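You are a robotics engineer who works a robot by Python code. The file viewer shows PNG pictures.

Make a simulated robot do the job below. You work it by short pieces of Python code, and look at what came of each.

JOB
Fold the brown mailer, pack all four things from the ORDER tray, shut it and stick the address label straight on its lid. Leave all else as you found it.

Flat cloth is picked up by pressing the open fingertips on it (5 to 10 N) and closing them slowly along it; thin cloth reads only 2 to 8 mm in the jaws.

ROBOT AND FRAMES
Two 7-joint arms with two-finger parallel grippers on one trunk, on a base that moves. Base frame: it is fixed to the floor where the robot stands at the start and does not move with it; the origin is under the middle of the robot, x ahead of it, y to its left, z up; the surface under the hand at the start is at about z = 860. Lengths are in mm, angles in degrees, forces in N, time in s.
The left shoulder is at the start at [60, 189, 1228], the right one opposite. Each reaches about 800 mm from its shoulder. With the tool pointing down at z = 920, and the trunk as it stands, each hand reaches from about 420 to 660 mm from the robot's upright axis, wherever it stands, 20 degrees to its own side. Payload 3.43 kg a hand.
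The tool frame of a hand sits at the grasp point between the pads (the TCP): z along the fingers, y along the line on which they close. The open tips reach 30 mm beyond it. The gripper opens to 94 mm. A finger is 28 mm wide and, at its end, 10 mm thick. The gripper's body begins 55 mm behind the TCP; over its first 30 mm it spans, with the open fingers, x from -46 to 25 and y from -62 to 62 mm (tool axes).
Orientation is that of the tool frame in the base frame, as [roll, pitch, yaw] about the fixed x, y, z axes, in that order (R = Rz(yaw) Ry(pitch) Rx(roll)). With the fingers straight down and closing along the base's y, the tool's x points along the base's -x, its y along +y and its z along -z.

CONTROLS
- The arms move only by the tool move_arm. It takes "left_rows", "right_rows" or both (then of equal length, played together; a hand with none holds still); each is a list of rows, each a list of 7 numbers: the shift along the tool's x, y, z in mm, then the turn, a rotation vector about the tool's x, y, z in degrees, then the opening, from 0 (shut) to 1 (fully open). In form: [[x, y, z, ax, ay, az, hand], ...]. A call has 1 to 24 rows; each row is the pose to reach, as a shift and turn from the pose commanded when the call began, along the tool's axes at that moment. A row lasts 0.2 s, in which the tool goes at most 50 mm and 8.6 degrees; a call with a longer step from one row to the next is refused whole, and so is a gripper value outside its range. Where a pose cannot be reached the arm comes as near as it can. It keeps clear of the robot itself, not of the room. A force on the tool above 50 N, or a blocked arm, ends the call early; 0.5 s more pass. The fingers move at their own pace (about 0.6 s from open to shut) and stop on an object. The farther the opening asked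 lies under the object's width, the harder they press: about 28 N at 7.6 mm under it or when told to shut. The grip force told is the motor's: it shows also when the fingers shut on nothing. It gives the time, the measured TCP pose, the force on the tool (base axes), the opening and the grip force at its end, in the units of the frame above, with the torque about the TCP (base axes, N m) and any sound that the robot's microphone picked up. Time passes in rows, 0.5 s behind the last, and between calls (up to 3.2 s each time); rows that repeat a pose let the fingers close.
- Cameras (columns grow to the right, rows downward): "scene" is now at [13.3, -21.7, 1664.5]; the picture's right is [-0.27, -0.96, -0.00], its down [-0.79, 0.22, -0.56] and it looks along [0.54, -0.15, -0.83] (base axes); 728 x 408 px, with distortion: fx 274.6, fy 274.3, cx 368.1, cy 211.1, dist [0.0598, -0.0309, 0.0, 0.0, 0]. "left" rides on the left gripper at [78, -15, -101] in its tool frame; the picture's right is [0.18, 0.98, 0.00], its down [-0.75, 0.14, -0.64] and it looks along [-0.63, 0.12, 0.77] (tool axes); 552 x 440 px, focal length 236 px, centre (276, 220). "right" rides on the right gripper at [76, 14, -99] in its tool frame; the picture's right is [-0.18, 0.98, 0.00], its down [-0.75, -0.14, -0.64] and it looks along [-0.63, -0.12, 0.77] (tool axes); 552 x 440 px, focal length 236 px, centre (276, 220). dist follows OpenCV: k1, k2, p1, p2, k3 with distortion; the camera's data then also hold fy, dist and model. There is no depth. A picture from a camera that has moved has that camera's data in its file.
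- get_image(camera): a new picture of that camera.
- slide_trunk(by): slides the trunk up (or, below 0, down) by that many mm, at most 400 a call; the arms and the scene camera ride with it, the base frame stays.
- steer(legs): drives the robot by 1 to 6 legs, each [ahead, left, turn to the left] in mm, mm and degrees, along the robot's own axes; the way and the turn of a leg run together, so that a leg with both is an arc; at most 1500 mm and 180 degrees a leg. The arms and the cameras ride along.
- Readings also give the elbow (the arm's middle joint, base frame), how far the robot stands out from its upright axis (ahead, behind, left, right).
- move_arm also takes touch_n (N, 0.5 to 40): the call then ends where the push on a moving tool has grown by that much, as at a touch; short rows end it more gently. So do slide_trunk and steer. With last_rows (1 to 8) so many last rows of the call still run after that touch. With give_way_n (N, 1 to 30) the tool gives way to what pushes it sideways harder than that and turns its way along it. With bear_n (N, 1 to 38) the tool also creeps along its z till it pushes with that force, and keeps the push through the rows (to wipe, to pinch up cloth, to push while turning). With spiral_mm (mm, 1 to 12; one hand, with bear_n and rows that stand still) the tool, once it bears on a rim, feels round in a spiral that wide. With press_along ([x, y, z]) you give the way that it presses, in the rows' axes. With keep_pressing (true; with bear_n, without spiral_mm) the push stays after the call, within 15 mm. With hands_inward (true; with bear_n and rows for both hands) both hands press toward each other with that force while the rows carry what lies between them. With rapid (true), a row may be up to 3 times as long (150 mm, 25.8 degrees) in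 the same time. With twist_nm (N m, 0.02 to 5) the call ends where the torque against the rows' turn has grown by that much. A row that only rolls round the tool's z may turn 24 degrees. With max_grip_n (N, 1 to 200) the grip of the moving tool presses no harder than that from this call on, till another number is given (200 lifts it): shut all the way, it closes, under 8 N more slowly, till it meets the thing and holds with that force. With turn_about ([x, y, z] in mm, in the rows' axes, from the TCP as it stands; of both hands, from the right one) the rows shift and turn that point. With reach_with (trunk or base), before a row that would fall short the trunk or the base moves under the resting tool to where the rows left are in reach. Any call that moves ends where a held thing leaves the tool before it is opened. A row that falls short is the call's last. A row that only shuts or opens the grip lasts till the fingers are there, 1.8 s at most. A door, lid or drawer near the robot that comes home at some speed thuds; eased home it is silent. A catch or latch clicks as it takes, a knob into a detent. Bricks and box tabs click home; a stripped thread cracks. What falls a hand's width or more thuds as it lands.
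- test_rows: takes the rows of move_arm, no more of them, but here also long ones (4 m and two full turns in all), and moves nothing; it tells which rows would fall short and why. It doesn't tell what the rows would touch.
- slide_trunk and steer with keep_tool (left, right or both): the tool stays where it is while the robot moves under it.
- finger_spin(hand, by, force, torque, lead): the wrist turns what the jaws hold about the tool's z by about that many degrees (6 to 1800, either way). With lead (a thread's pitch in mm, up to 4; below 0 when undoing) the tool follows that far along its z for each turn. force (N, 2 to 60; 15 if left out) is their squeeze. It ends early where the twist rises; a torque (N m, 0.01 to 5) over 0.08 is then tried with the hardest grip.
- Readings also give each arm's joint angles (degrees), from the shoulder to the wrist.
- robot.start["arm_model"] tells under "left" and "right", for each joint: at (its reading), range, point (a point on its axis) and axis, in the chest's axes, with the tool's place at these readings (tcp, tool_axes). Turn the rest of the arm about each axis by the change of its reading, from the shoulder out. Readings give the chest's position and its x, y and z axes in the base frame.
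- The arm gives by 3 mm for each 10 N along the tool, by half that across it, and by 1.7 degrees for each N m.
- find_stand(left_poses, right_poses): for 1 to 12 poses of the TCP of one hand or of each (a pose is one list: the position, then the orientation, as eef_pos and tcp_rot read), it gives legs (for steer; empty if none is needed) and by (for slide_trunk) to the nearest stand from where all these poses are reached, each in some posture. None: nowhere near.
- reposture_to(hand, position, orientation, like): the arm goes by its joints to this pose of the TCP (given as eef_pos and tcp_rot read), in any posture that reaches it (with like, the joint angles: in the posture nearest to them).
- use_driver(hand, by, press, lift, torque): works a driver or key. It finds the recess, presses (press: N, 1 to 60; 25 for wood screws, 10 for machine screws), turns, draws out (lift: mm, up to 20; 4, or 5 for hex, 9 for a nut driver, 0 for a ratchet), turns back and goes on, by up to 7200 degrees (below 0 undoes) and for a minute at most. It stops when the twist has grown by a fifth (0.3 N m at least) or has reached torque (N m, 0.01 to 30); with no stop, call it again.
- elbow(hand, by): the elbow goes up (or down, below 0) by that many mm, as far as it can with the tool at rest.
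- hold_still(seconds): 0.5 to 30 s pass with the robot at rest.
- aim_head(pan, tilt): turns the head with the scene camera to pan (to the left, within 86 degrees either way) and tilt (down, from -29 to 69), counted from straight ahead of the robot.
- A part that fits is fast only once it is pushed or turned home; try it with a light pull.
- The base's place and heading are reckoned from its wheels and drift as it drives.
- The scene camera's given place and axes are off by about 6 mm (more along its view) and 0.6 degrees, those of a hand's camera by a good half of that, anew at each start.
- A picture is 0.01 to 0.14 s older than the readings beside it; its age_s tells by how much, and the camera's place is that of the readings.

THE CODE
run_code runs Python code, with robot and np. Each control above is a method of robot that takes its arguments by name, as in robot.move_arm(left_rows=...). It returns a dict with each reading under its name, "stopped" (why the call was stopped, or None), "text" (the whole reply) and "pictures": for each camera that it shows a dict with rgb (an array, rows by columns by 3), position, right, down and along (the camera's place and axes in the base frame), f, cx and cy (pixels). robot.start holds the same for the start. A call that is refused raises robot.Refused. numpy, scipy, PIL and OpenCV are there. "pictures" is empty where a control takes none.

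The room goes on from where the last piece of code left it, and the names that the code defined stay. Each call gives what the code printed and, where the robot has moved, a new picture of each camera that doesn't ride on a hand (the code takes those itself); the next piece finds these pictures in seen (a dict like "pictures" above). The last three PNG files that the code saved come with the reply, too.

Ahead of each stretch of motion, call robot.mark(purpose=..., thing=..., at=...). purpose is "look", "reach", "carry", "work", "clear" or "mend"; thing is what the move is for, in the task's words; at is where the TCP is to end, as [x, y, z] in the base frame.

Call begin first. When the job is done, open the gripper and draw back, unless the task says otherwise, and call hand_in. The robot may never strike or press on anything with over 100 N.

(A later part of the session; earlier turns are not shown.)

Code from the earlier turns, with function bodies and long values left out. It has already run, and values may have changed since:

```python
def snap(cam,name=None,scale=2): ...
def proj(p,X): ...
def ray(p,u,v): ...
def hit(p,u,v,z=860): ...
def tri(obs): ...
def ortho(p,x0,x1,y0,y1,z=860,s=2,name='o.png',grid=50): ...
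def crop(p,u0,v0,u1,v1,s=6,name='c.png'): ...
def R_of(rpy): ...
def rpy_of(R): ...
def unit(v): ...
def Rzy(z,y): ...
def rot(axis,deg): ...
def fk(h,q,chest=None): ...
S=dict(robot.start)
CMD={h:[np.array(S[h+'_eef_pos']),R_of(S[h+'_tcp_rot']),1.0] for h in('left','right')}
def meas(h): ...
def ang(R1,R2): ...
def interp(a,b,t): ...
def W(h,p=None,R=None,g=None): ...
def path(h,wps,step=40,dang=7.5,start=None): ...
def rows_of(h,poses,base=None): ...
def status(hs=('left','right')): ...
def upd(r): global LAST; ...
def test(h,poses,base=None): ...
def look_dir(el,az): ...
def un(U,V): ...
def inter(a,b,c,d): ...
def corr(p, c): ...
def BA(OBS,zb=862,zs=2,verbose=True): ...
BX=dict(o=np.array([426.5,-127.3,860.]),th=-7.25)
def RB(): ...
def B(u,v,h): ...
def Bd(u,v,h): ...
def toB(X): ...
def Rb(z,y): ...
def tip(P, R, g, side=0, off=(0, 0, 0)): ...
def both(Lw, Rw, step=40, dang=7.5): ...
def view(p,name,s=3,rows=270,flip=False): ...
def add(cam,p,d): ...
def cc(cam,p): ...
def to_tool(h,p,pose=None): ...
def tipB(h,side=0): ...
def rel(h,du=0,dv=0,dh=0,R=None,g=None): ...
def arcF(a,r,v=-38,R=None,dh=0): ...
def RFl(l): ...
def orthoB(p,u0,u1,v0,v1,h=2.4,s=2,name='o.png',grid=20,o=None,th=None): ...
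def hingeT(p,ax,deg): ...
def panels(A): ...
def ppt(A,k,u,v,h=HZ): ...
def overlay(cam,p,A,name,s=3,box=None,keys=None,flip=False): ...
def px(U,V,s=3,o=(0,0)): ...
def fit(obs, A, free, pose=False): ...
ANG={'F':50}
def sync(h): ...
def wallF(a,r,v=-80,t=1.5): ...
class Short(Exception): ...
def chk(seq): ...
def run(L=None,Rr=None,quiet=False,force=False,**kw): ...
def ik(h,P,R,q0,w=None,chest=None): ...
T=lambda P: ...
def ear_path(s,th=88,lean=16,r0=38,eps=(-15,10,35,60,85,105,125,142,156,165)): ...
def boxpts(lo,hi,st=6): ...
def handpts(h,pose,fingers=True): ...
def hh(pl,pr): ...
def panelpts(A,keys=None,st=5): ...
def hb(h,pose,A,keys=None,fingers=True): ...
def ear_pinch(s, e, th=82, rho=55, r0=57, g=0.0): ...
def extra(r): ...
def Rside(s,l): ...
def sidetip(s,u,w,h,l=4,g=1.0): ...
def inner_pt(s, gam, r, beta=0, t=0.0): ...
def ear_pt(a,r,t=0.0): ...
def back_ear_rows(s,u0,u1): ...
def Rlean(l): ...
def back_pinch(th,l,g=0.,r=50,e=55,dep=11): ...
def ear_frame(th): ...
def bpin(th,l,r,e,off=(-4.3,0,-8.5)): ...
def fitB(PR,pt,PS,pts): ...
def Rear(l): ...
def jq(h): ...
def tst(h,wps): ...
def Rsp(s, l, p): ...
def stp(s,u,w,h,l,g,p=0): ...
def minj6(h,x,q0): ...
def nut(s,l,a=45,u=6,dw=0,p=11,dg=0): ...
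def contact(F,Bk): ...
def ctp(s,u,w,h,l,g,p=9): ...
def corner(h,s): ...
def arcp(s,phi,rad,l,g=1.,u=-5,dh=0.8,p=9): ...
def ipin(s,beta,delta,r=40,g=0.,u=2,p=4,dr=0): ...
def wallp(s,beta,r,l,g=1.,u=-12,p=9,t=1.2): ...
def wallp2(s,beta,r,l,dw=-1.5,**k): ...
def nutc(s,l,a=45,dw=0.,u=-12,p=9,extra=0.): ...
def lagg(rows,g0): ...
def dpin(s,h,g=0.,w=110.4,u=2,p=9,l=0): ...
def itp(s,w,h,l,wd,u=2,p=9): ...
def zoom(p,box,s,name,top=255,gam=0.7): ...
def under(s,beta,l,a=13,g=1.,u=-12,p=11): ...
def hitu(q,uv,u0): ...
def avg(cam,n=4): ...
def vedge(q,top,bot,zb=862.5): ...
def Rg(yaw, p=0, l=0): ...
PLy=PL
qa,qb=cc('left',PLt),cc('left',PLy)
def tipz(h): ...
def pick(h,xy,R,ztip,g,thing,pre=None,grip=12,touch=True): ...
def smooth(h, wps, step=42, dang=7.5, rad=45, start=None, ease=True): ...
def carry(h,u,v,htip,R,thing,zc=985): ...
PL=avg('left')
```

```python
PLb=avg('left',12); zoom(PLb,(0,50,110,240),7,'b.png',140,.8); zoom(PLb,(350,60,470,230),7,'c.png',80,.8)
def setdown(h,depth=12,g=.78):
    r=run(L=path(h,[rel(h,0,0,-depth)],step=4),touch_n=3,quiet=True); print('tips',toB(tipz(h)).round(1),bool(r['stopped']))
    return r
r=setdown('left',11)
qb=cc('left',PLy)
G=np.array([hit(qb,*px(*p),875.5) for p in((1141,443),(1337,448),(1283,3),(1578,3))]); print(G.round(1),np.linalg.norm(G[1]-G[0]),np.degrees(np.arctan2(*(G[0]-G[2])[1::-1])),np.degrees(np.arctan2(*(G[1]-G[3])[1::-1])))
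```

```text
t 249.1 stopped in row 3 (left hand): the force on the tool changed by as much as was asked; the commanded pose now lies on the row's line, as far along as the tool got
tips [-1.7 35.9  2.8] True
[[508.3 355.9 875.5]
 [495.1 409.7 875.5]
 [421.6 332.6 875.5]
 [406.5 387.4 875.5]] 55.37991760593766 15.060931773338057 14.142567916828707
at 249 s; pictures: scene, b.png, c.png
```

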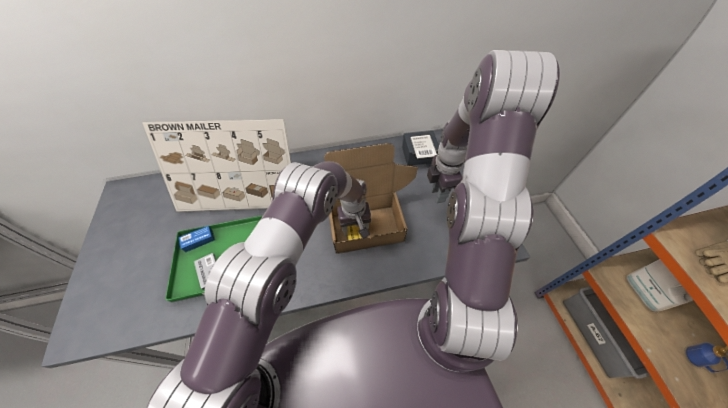

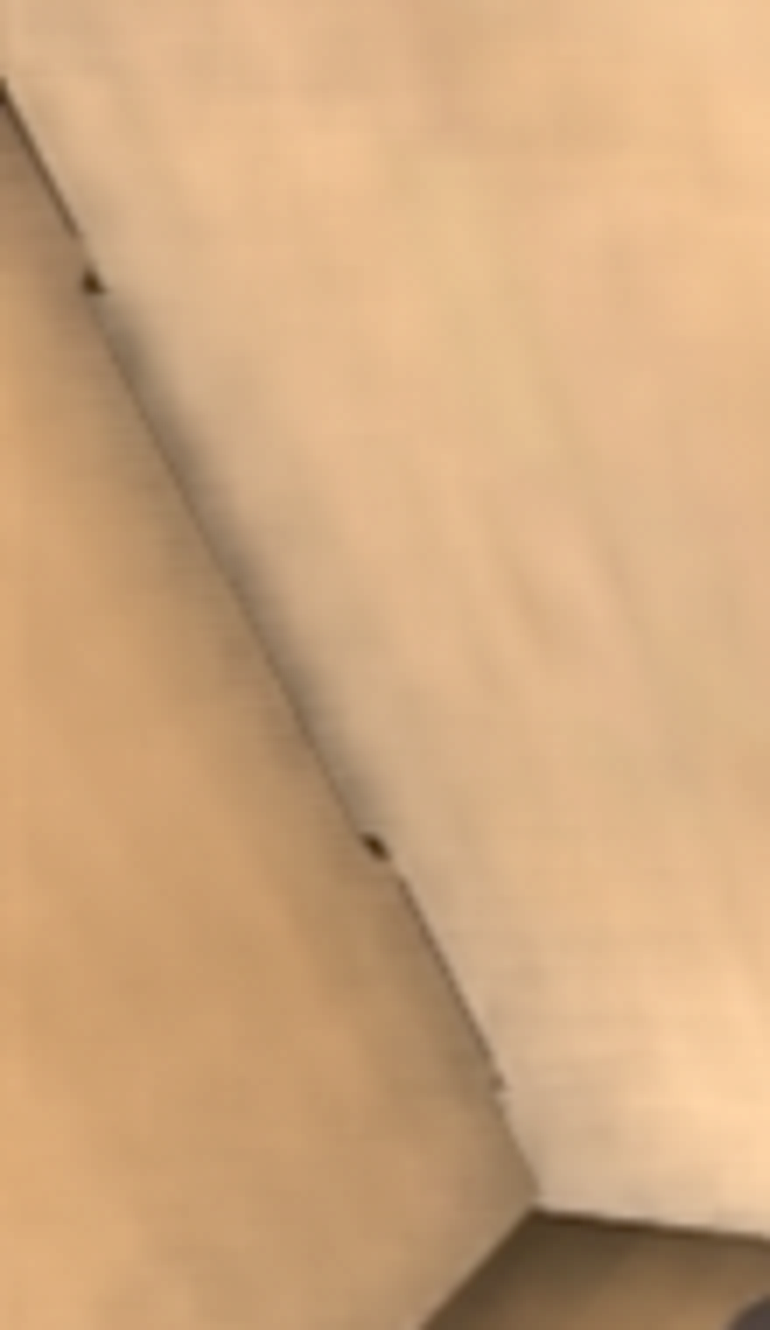

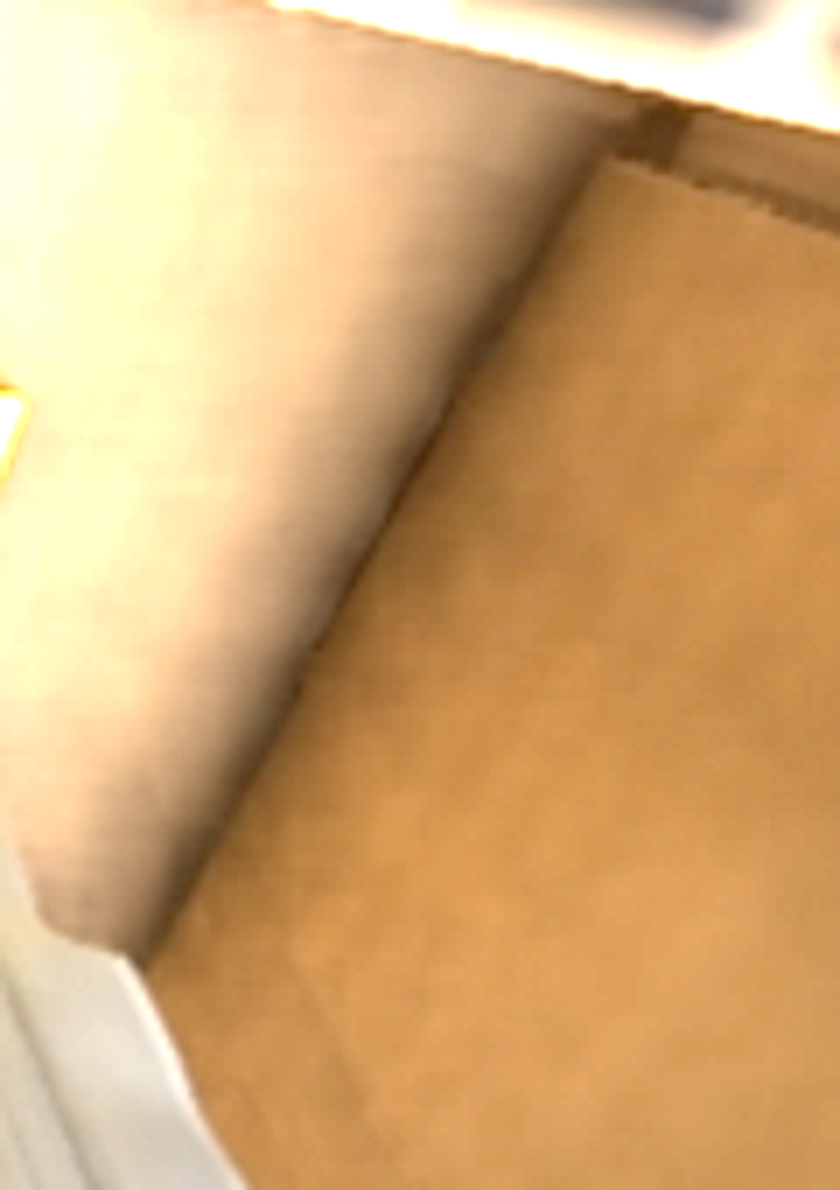

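```python
def leave_to(target,g,thing,zc=975,extra=None):
    h='left'; c=CMD[h]; o=W(h,c[0]+[0,0,1.5],None,g); tb=toB(c[0]+c[1]@[0,0,30])
    up=tip(B(tb[0]-3,tb[1],zc-860),c[1],g); m=interp(up,target,.5); m[0]=B(-6,170,zc-860+30); m[2]=target[2]
    top=[target[0]+[-8,-25,0],target[1],target[2]]; top[0][2]=max(target[0][2]+25,zc+15)
    rows=[o,o]+smooth(h,[up,m,top,target],rad=30,start=o)
    print('clear',round(min(hb(h,x,ANG,['lid','dL','B','tuck','F','iL','iR','sL']) for x in rows),1),len(rows))
    robot.mark(purpose='reach',thing=thing,at=list(map(float,target[0])))
    return run(L=rows)
GH=tip([453,370,900],Rg(14.5,5),.82)
r=leave_to(GH,.76,'SENSOR LEAD in the ORDER tray')
PL=avg('left',6); view(PL,'c.png',rows=330); PLg=PL
```

```text
clear 9.0 18
 left: p[448.2, 370.8, 931.2] r[-180.0, 5.1, -165.7] F[-0.5, -0.3, 0.6] T[0.02, -0.01, 0.0] w76.3 g0.0 q[26, 48, 20, 90, 4, 17, -15]
at 253 s; pictures: scene, c.png
```

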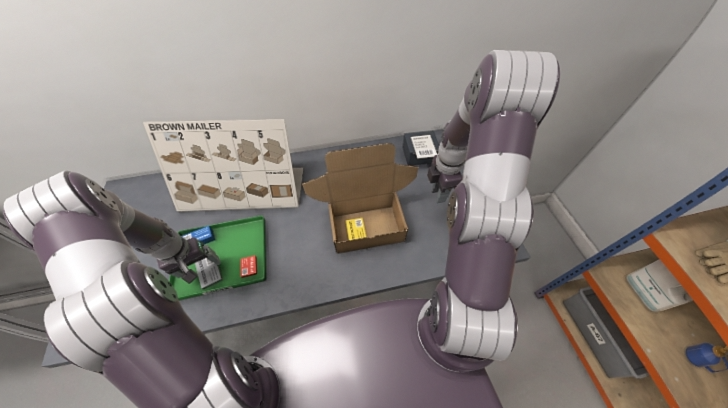

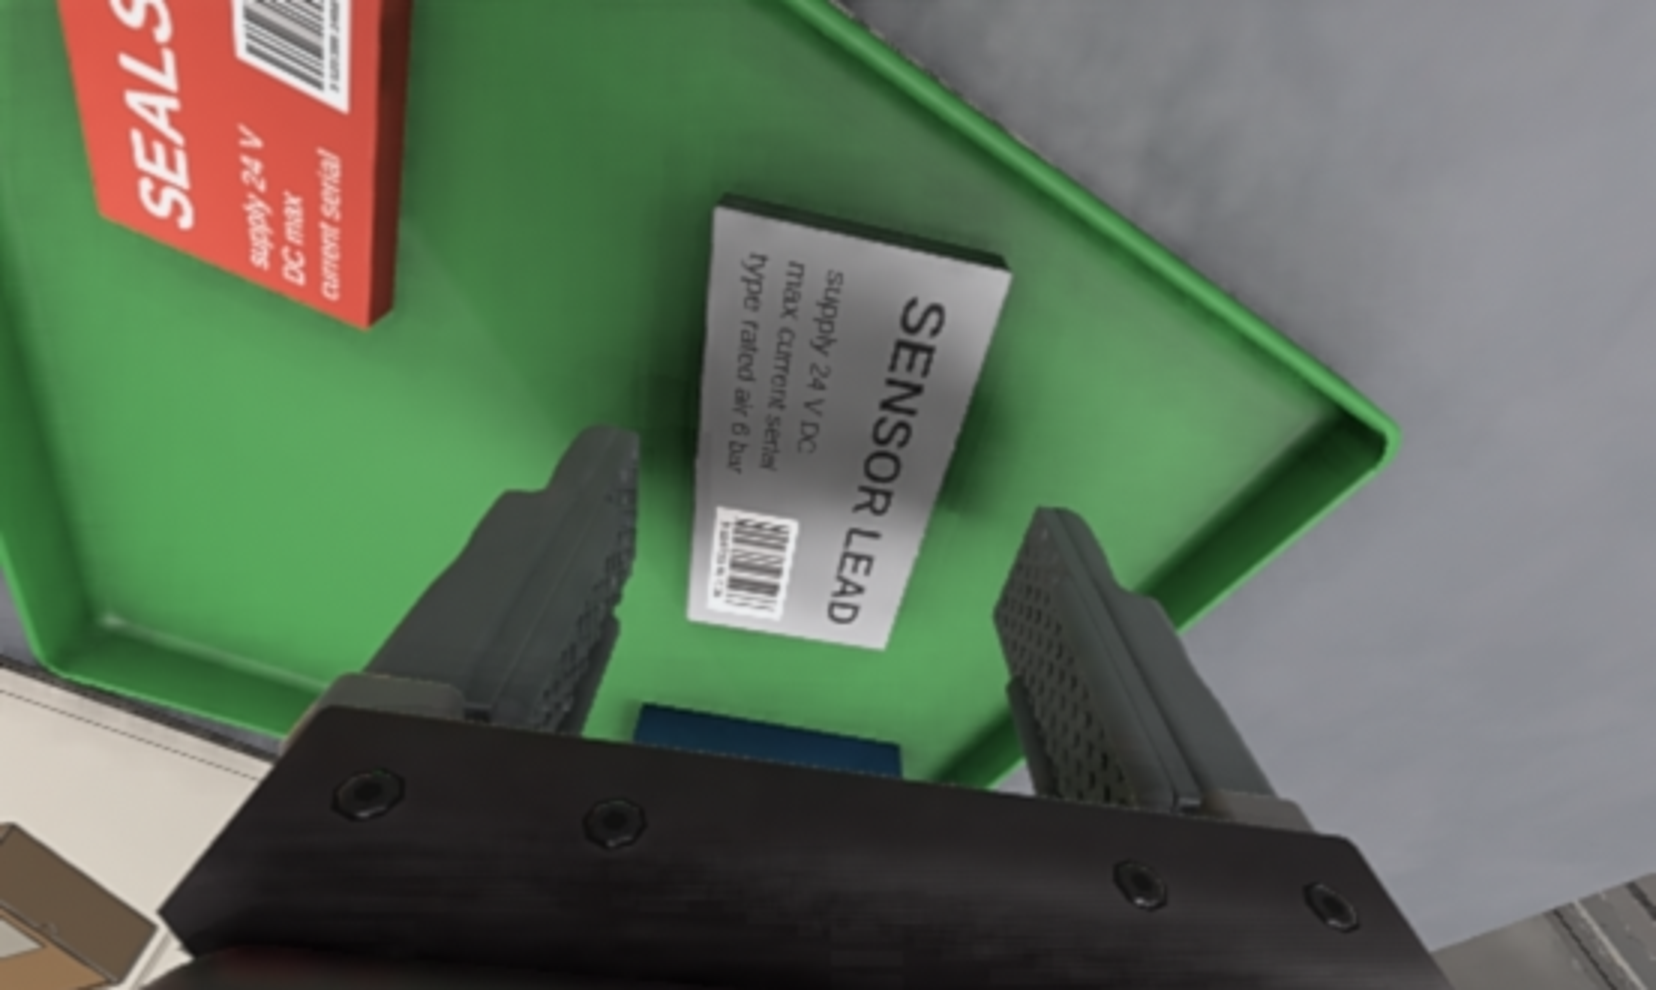

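```python
qg=cc('left',PLg)
def rect(q,pts,z):
    X=np.array([hit(q,*px(*p),z) for p in pts]); c=X.mean(0); yaw=np.degrees(np.arctan2(*(X[2]+X[3]-X[0]-X[1])[1::-1]))
    print(c.round(1),[round(float(np.linalg.norm(X[i]-X[i-1])),1) for i in range(4)],round(yaw,1)); return c,yaw
cg,yg=rect(qg,((716,207),(1012,272),(885,650),(687,619)),875.5)
print('red',[hit(qg,*px(*p),875.3).round(1) for p in((100,214),(367,329),(60,3),(381,3))],vedge(qg,px(367,329),px(392,305),863.5))
print('blue',[hit(qg,*px(*p),863.5).round(1) for p in((641,704),(899,744))])
off=tipz('left')-(CMD['left'][0]+CMD['left'][1]@[0,0,30]); print(off)
r=pick('left',cg[:2]-off[:2]*.5,Rg(yg,5),867,.8,'SENSOR LEAD',touch=False)
if 50<S['left_gripper_width']<60:
    r=carry('left',0,-37,6,Rg(BX['th'],5),'SENSOR LEAD into the mailer')
    r=setdown('left',12)
PL=avg('left'); overlay('left',PL,ANG,'c.png',s=3,box=(0,0,552,330))
```

```text
[454.7 368.6 875.5] [98.9, 55.1, 99.3, 55.8] 14.0
red [array([462. , 228.5, 875.3]), array([463.2, 273. , 875.3]), array([430.5, 229.8, 875.3]), array([409.6, 274.9, 875.3])] (np.float64(875.75), np.float64(0.7), array([462.6, 272.6, 863.5]))
blue [array([563.6, 351.9, 863.5]), array([544.1, 439.2, 863.5])]
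[-2.2  1.5  1.3]
tips [453.5 369.5 865.9]
 left: p[451.5, 368.9, 895.9] r[-179.8, 5.1, -166.0] F[-0.2, 0.9, 0.6] T[0.0, -0.02, 0.0] w55.3 g10.3 q[25, 53, 21, 87, 5, 14, -16]
clear 13.9 18
 left: p[454.5, -169.6, 904.9] r[179.8, 5.1, 174.6] F[0.5, 0.2, -0.5] T[0.02, -0.01, 0.01] w55.3 g9.4 q[-44, 69, 11, 59, -6, 38, 42]
  t 261.7 stopped in row 3 (left hand): the force on the tool changed by as much as was asked; the commanded pose now lies on the row's line, as far along as the tool got
tips [ -0.7 -35.5   6.3] True
at 262 s; pictures: scene, c.png
```

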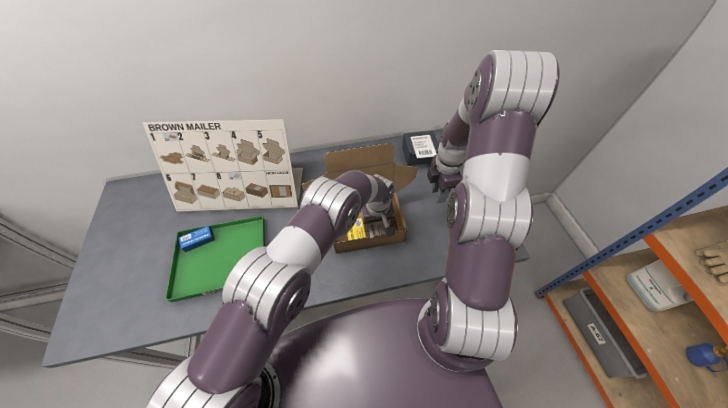

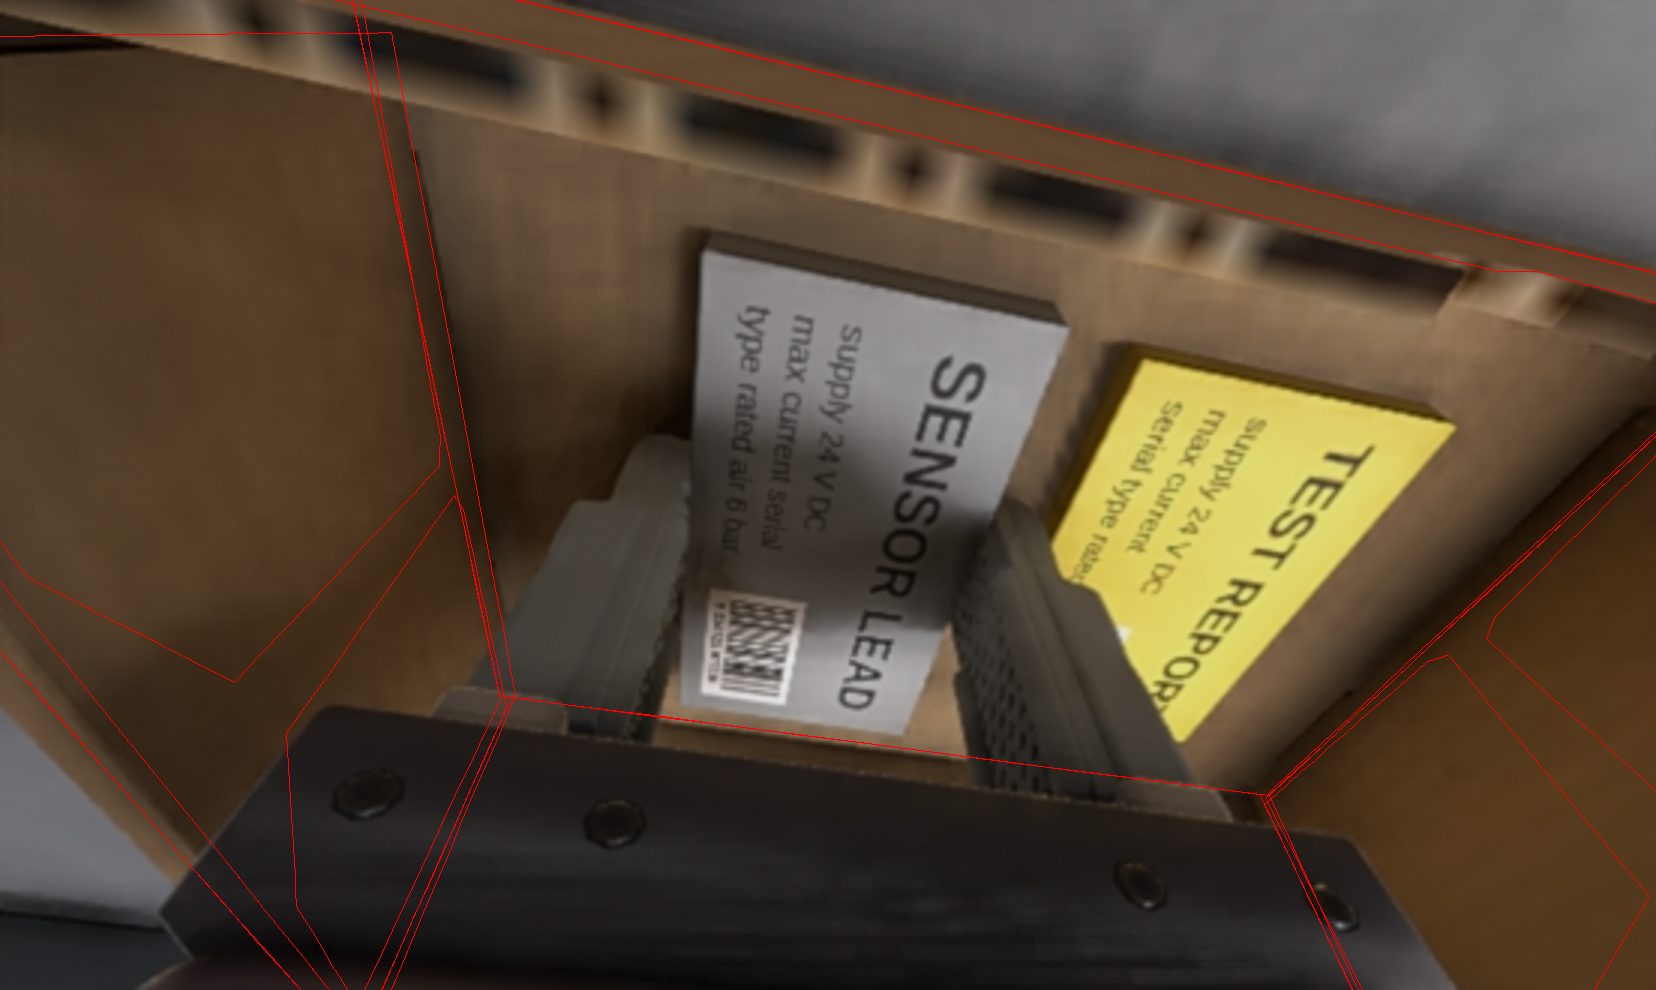

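```python
fb=np.array([np.cos(np.radians(-77.4)),np.sin(np.radians(-77.4)),0]); cb=np.array([574.4,400.2,0])
BH=tip(cb-fb*24+[-3,0,912],Rg(-77.4,0),.6)
lowB=tip(cb-fb*24+[-3,0,872],Rg(-77.4,0),.6)
def leave_rows(target,g,zc=975):
    h='left'; c=CMD[h]; o=W(h,c[0]+[0,0,1.5],None,g); tb=toB(c[0]+c[1]@[0,0,30])
    up=tip(B(tb[0]-3,tb[1],zc-860),c[1],g); m=interp(up,target,.2); m[0]=B(-14,190,zc-860+30); m[2]=target[2]
    top=[target[0]+[-14,-25,0],target[1],target[2]]; top[0][2]=max(target[0][2]+25,zc+5)
    return [o,o]+smooth(h,[up,m,top,target],rad=30,start=o,dang=8.2)
rows=leave_rows(BH,.66)
print([round(float(hb('left',x,ANG,['lid','dL','B','tuck','F','iL','iR','sL']))) for x in rows])
print(chk({'left':rows+[lowB]}))
```

```text
[9, 9, 20, 20, 40, 39, 33, 30, 28, 34, 51, 60, 78, 103, 136, 173, 212, 252, 294, 324, 333]
every row is in reach
at 262 s; pictures: scene
```

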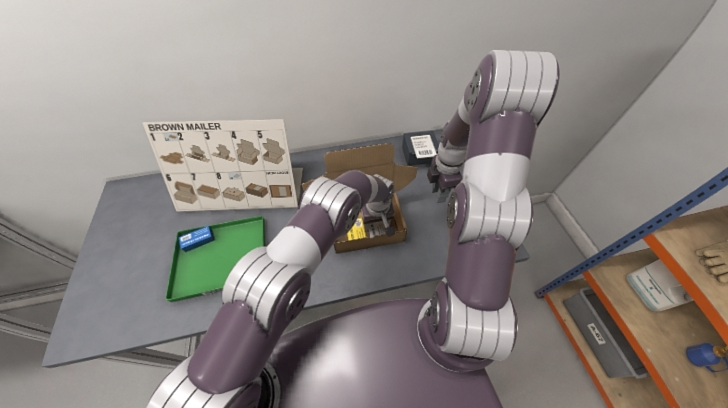

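```python
robot.mark(purpose='reach',thing='PRESSURE SENSOR in the ORDER tray',at=list(map(float,BH[0])))
r=run(L=rows)
PL=avg('left',6); view(PL,'c.png',rows=330); PLu=PL
```

```text
left: p[566.6, 424.0, 939.7] r[180.0, 0.3, 102.4] F[-0.3, 0.3, -0.8] T[0.0, 0.03, -0.04] w56.8 g0.1 q[25, 75, 5, 46, 0, 55, -103]
at 267 s; pictures: scene, c.png
```

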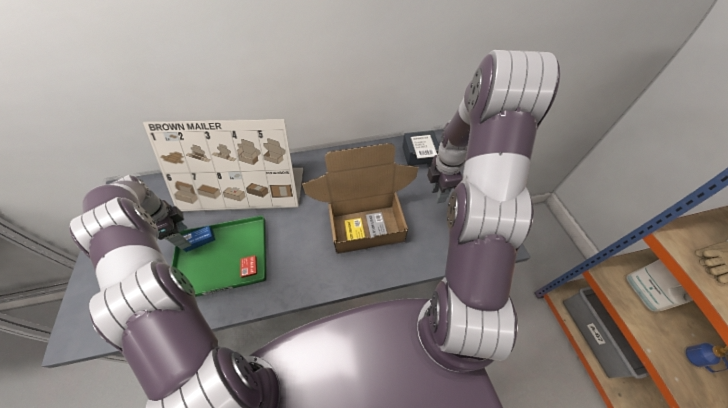

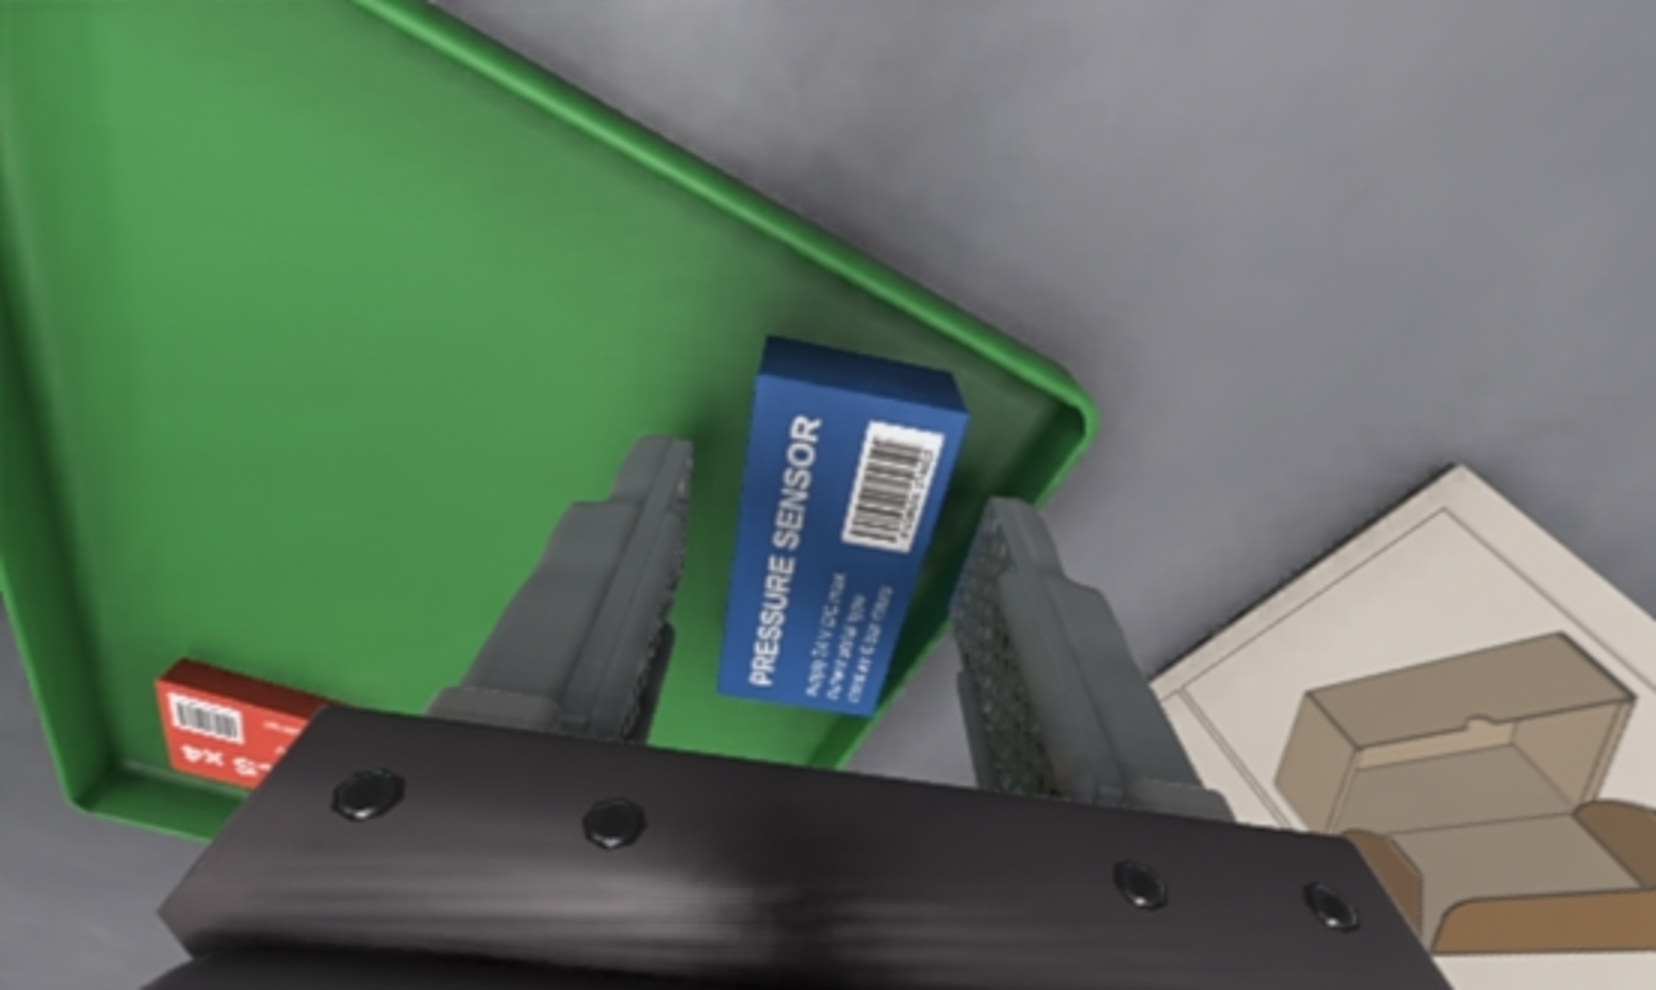

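```python
status()
```

```text
left: p[566.6, 424.0, 939.7] r[180.0, 0.3, 102.4] F[-0.3, 0.3, -0.8] T[0.0, 0.03, -0.04] w56.8 g0.1 q[25, 75, 5, 46, 0, 55, -103]
 right: p[428.9, -352.6, 1038.4] r[-179.6, -0.7, -95.6] F[-0.4, -1.2, 0.3] T[0.0, 0.0, -0.01] w28.6 g0.0 q[24, 47, -14, 117, -1, 30, -107]
at 267 s; pictures: none, as the robot has not moved
```

```python
from PIL import ImageDraw
c_,y_=rect(PLu,[(757,373),(968,413),(872,717),(718,693)],890)
for p in [(757,373),(968,413),(872,717),(718,693)]: print(hit(PLu,*px(*p),890).round(1))
for p in [(768,336),(951,373)]: print('bot',hit(PLu,*px(*p),863.5).round(1))
for p in [(1090,420),(840,770)]: print('rim',hit(PLu,*px(*p),884).round(1))
im=view(PLu,'a.png',rows=330)
print(cb,fb)
```

```text
[573.9 404.7 890. ] [92.2, 45.6, 93.5, 46.1] -77.7
[541.7 445.2 890. ]
[586.3 455.  890. ]
[606.5 363.6 890. ]
[561.1 355.  890. ]
bot [542.2 445.2 863.5]
bot [586.2 454.6 863.5]
rim [614.4 462.7 884. ]
rim [610.  331.7 884. ]
[574.4 400.2   0. ] [ 0.21814324 -0.97591676  0.        ]
at 267 s; pictures: a.png
```

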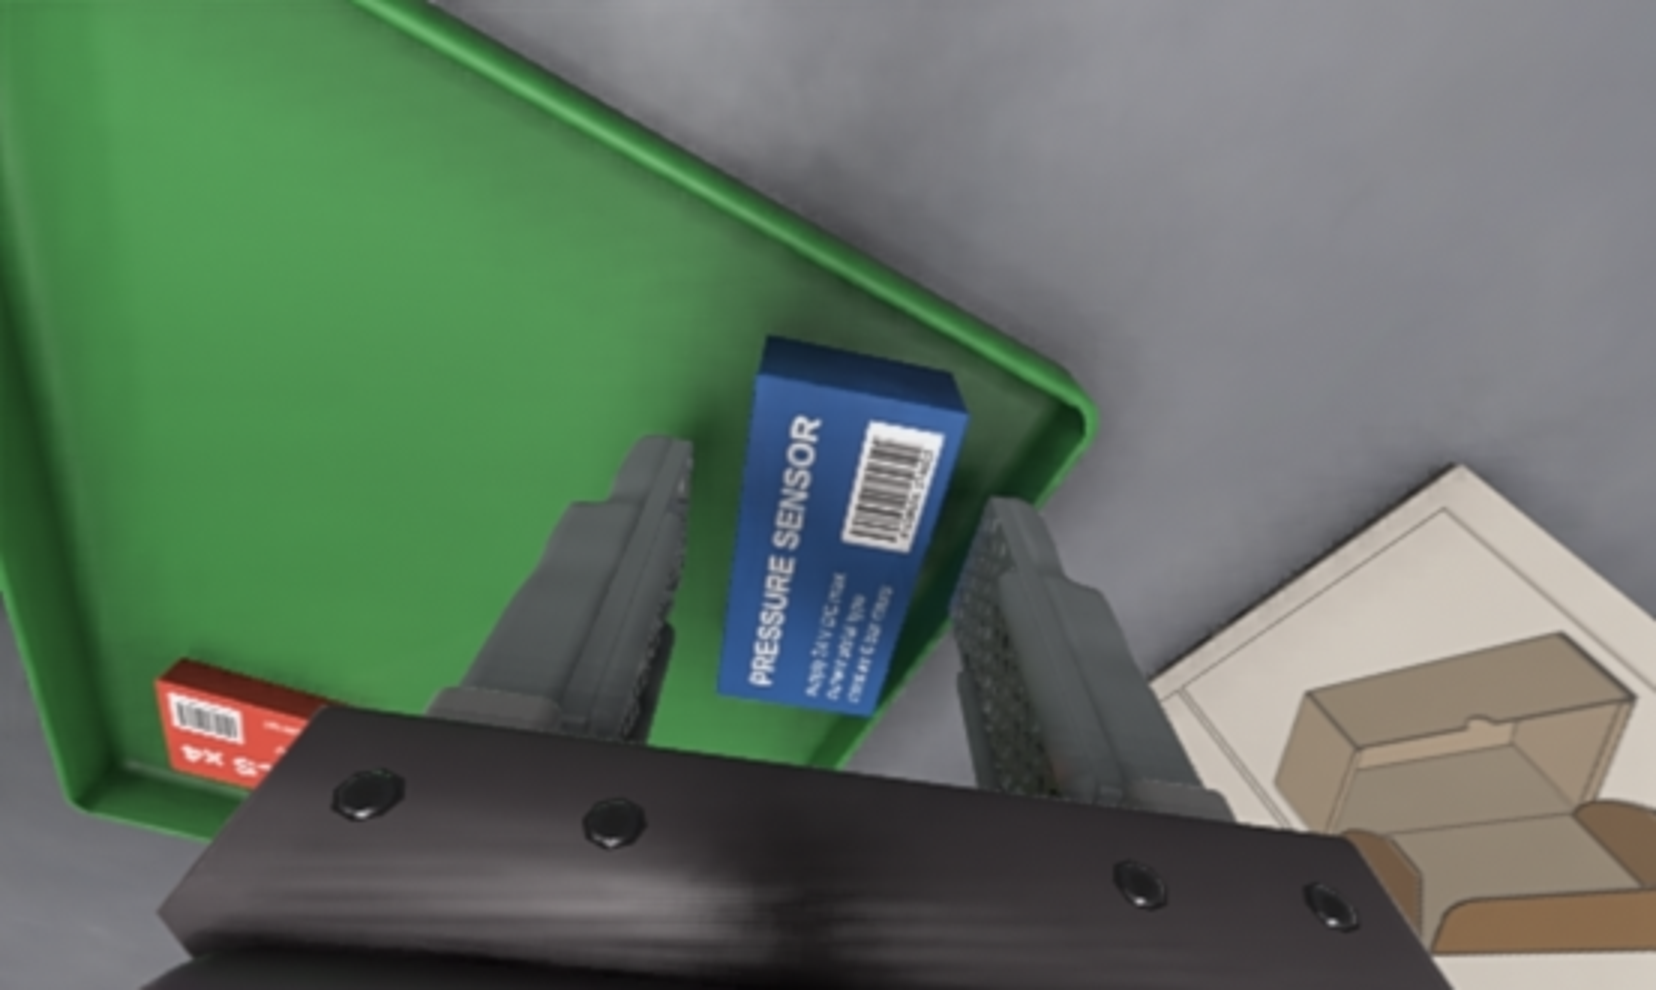

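```python
c=CMD['left']; print(tipz('left'), c[0])
tgt=W('left',c[0]+[0,0,874-912],None,.6)
robot.mark(purpose='reach',thing='blue pressure sensor box',at=list(map(float,tgt[0])))
r=run(L=path('left',[tgt],step=5),touch_n=3); print(tipz('left'),r['stopped'])
PLv=avg('left',2); view(PLv,'a.png',rows=330)
```

```text
[566.6 423.8 909.7] [566.16456221 423.62200229 942.        ]
 left: p[567.4, 422.6, 901.7] r[-180.0, 0.4, 102.4] F[-0.3, 0.4, 0.2] T[0.01, 0.0, -0.03] w56.8 g0.1 q[25, 82, 4, 41, 0, 54, -103]
[567.4 422.4 871.7] None
at 269 s; pictures: scene, a.png
```

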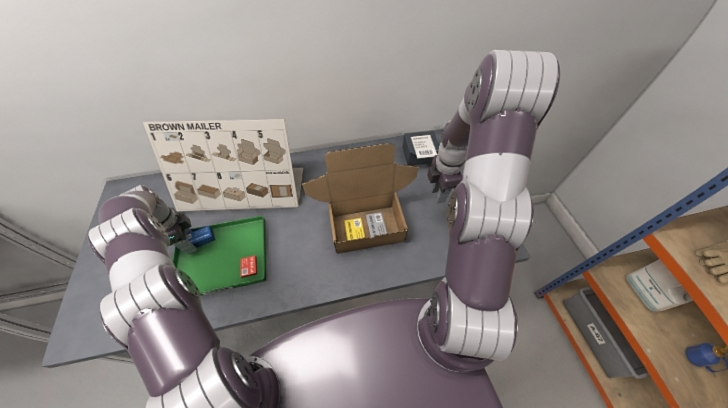

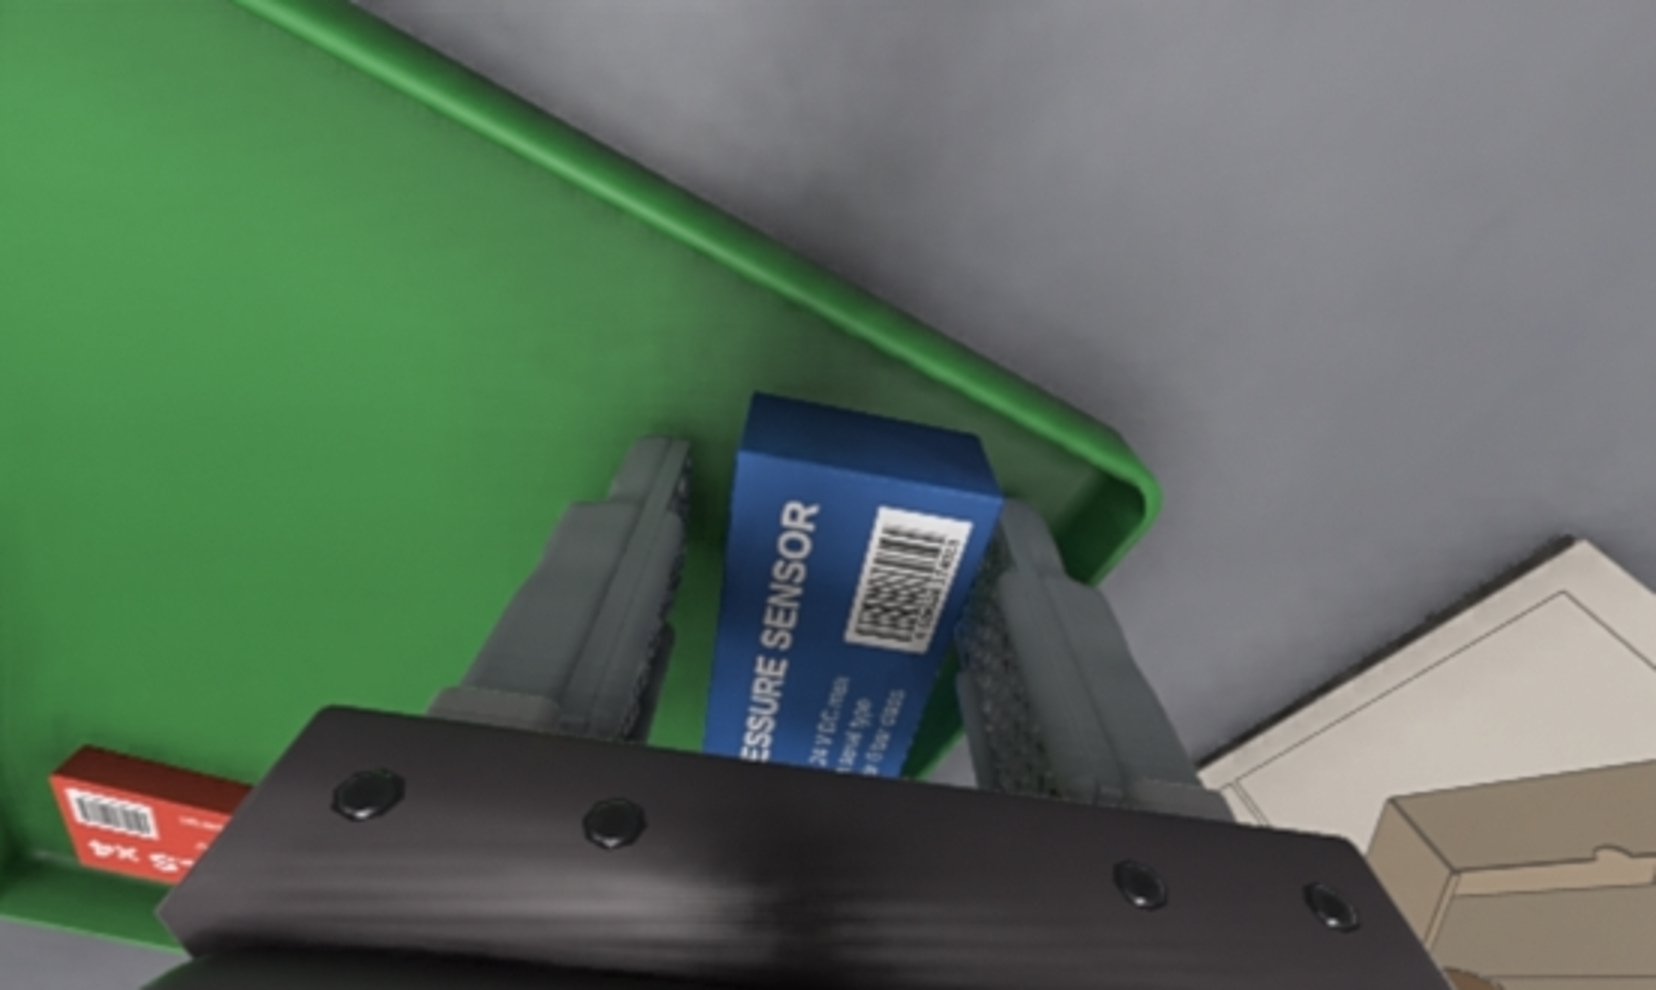

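```python
c=W('left',CMD['left'][0],None,0.)
run(L=[c,c],max_grip_n=12)
c=CMD['left']; Rbx=Rg(BX['th'],0)
w0=W('left',c[0]+[-3,0,38],None,0.)
w1=tip([520,300,975],Rg(-50,0),0.)
m=tip(B(-22,175,125),Rg(-15,0),0.)
w2=tip(B(-17,36,125),Rbx,0.); w3=tip(B(-16,36,18+9),Rbx,0.)
rowsB=smooth('left',[w0,w1,m,w2,w3],rad=35,dang=8.2)
print(len(rowsB),chk({'left':rowsB}))
print('clear',[round(hb('left',x,ANG,['lid','dL','B','tuck','F','iL','iR','sL']),0) for x in rowsB])
for x in rowsB: print(toB(x[0]+x[1]@[0,0,30]).round(0), round(np.degrees(np.arctan2(-x[1][1,0],-x[1][0,0])),0))
```

```text
left: p[567.2, 422.5, 902.2] r[-179.8, 0.4, 102.5] F[-0.1, 0.2, 0.6] T[-0.02, -0.03, -0.03] w44.1 g10.2 q[25, 82, 4, 41, 0, 54, -103]
17 every row is in reach
clear [np.float64(333.0), np.float64(305.0), np.float64(264.0), np.float64(227.0), np.float64(189.0), np.float64(151.0), np.float64(115.0), np.float64(85.0), np.float64(66.0), np.float64(56.0), np.float64(52.0), np.float64(43.0), np.float64(39.0), np.float64(46.0), np.float64(45.0), np.float64(44.0), np.float64(27.0)]
[ 48. 565.  35.] -77.0
[ 40. 540.  65.] -72.0
[ 31. 503.  83.] -64.0
[ 22. 467. 101.] -56.0
[ 14. 428. 114.] -49.0
[  8. 387. 117.] -43.0
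[  2. 346. 119.] -38.0
[ -4. 304. 120.] -32.0
[-10. 263. 122.] -27.0
[-15. 222. 123.] -21.0
[-20. 180. 125.] -16.0
[-21. 139. 125.] -13.0
[-19.  97. 125.] -10.0
[-18.  56. 123.] -7.0
[-17.  36.  90.] -5.0
[-16.  36.  48.] -5.0
[-16.  36.  27.] -5.0
at 271 s; pictures: scene
```

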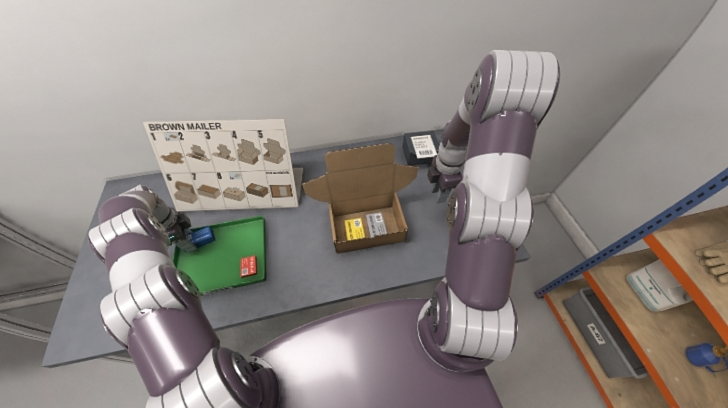

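```python
robot.mark(purpose='carry',thing='blue pressure sensor box',at=list(map(float,tip(B(-16,36,18),Rbx,0)[0])))
r=run(L=rowsB)
PLw=avg('left',2); view(PLw,'a.png',rows=330); print(toB(tipz('left')))
```

```text
left: p[449.6, -99.1, 918.2] r[-179.9, 0.0, 174.6] F[0.3, 0.7, -0.6] T[-0.02, 0.01, 0.03] w44.1 g10.3 q[-36, 58, 20, 67, 0, 35, 31]
[-16.66784201  34.05008384  28.2       ]
at 275 s; pictures: scene, a.png
```

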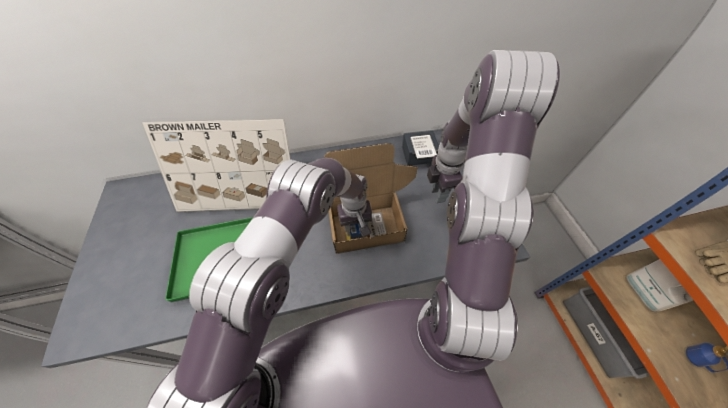

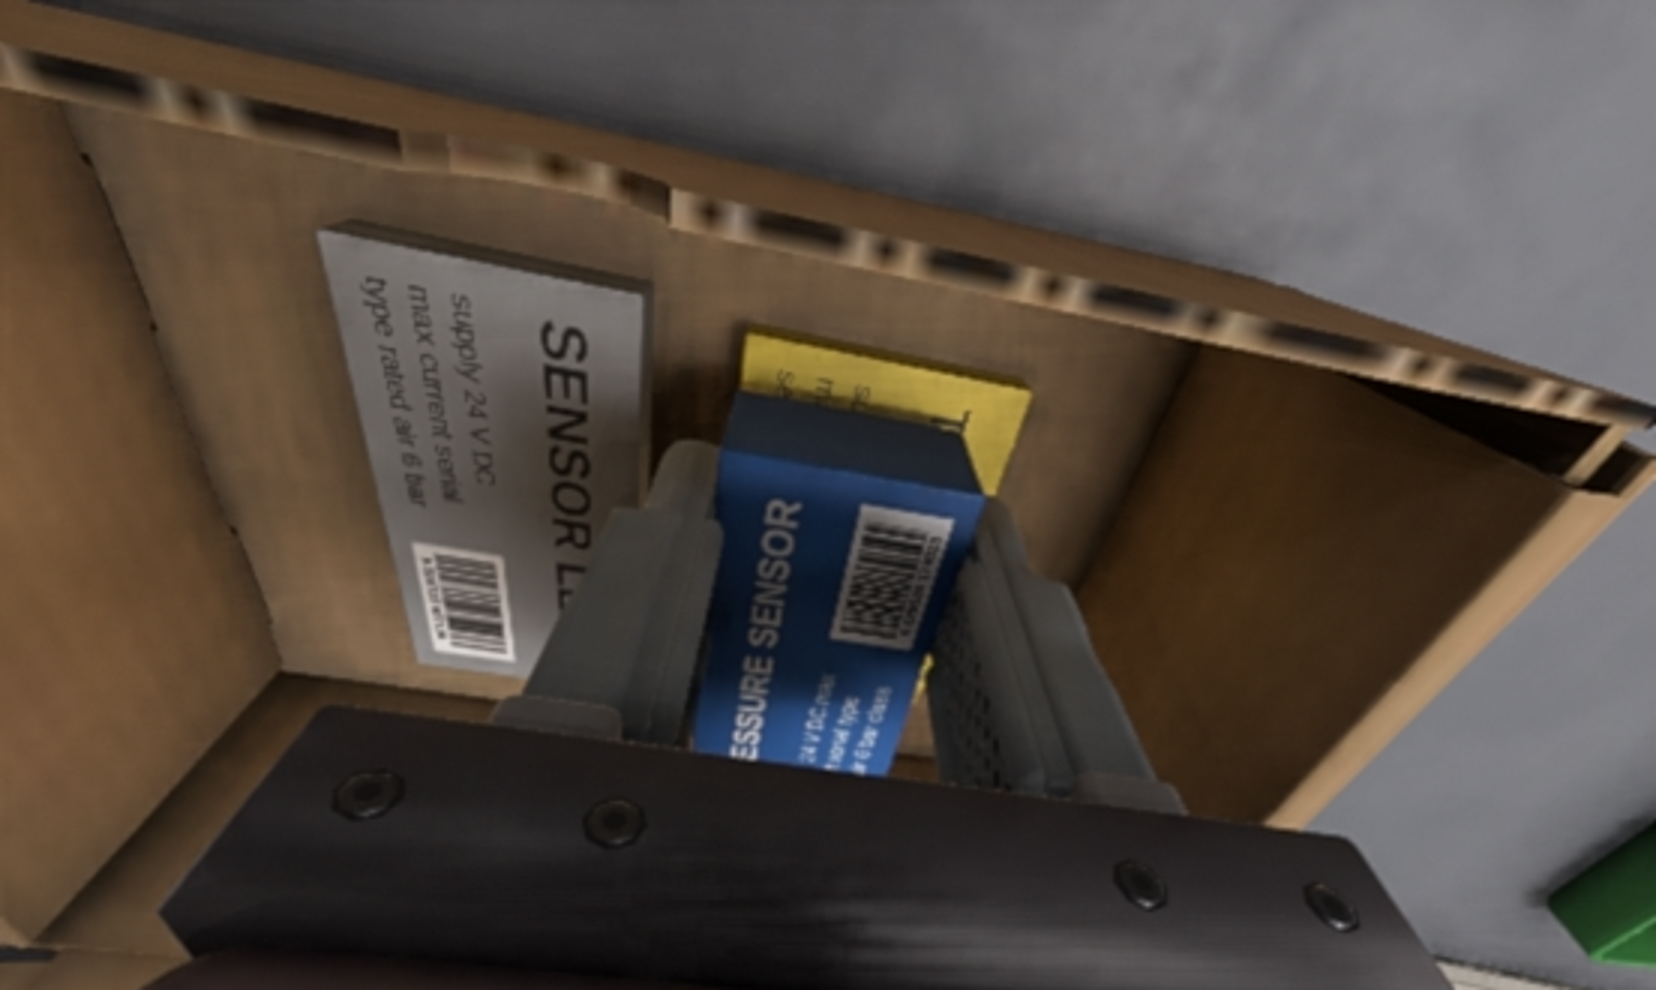

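```python
r=setdown('left',depth=12.5); status(['left'])
Rr_=Rg(-2,0)
RH=tip([433,251,900],Rr_,.66)
rowsL=leave_rows(RH,.62)
print(len(rowsL),chk({'left':rowsL}))
print('clear',[int(hb('left',x,ANG,['lid','dL','B','tuck','F','iL','iR','sL'])) for x in rowsL])
```

```text
t 276.4 stopped in row 4 (left hand): the force on the tool changed by as much as was asked; the commanded pose now lies on the row's line, as far along as the tool got
tips [-15.3  35.1  19.9] True
 left: p[451.1, -98.2, 909.9] r[-179.9, 0.1, 174.7] F[1.7, -0.6, 0.2] T[0.03, -0.08, 0.03] w44.1 g10.8 q[-36, 59, 20, 67, 0, 34, 31]
15 every row is in reach
clear [21, 21, 22, 28, 31, 30, 30, 32, 48, 61, 85, 114, 146, 162, 166]
at 276 s; pictures: scene
```

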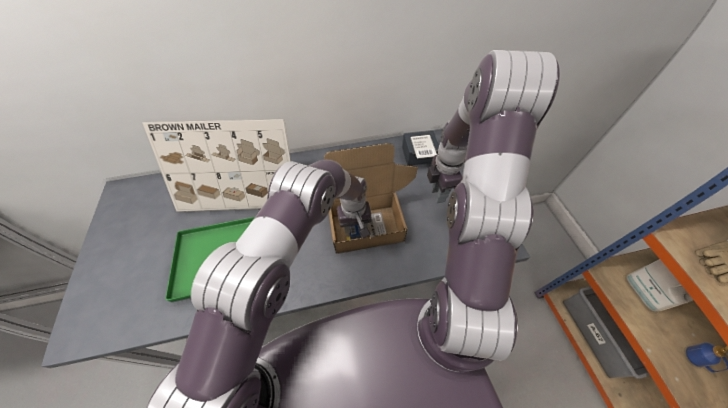

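```python
robot.mark(purpose='reach',thing='red seals pack',at=list(map(float,RH[0])))
r=run(L=rowsL)
PLx=avg('left',2); view(PLx,'a.png',rows=330)
PSx=avg('scene',3); zoom(PSx,(150,120,450,310),5,'b.png',gam=.8)
```

```text
left: p[432.9, 250.8, 928.6] r[-179.9, -0.1, 177.7] F[-0.3, -0.2, 0.0] T[-0.01, 0.01, 0.02] w62.3 g0.1 q[10, 39, 33, 90, 0, 18, -13]
at 281 s; pictures: scene, a.png, b.png
```

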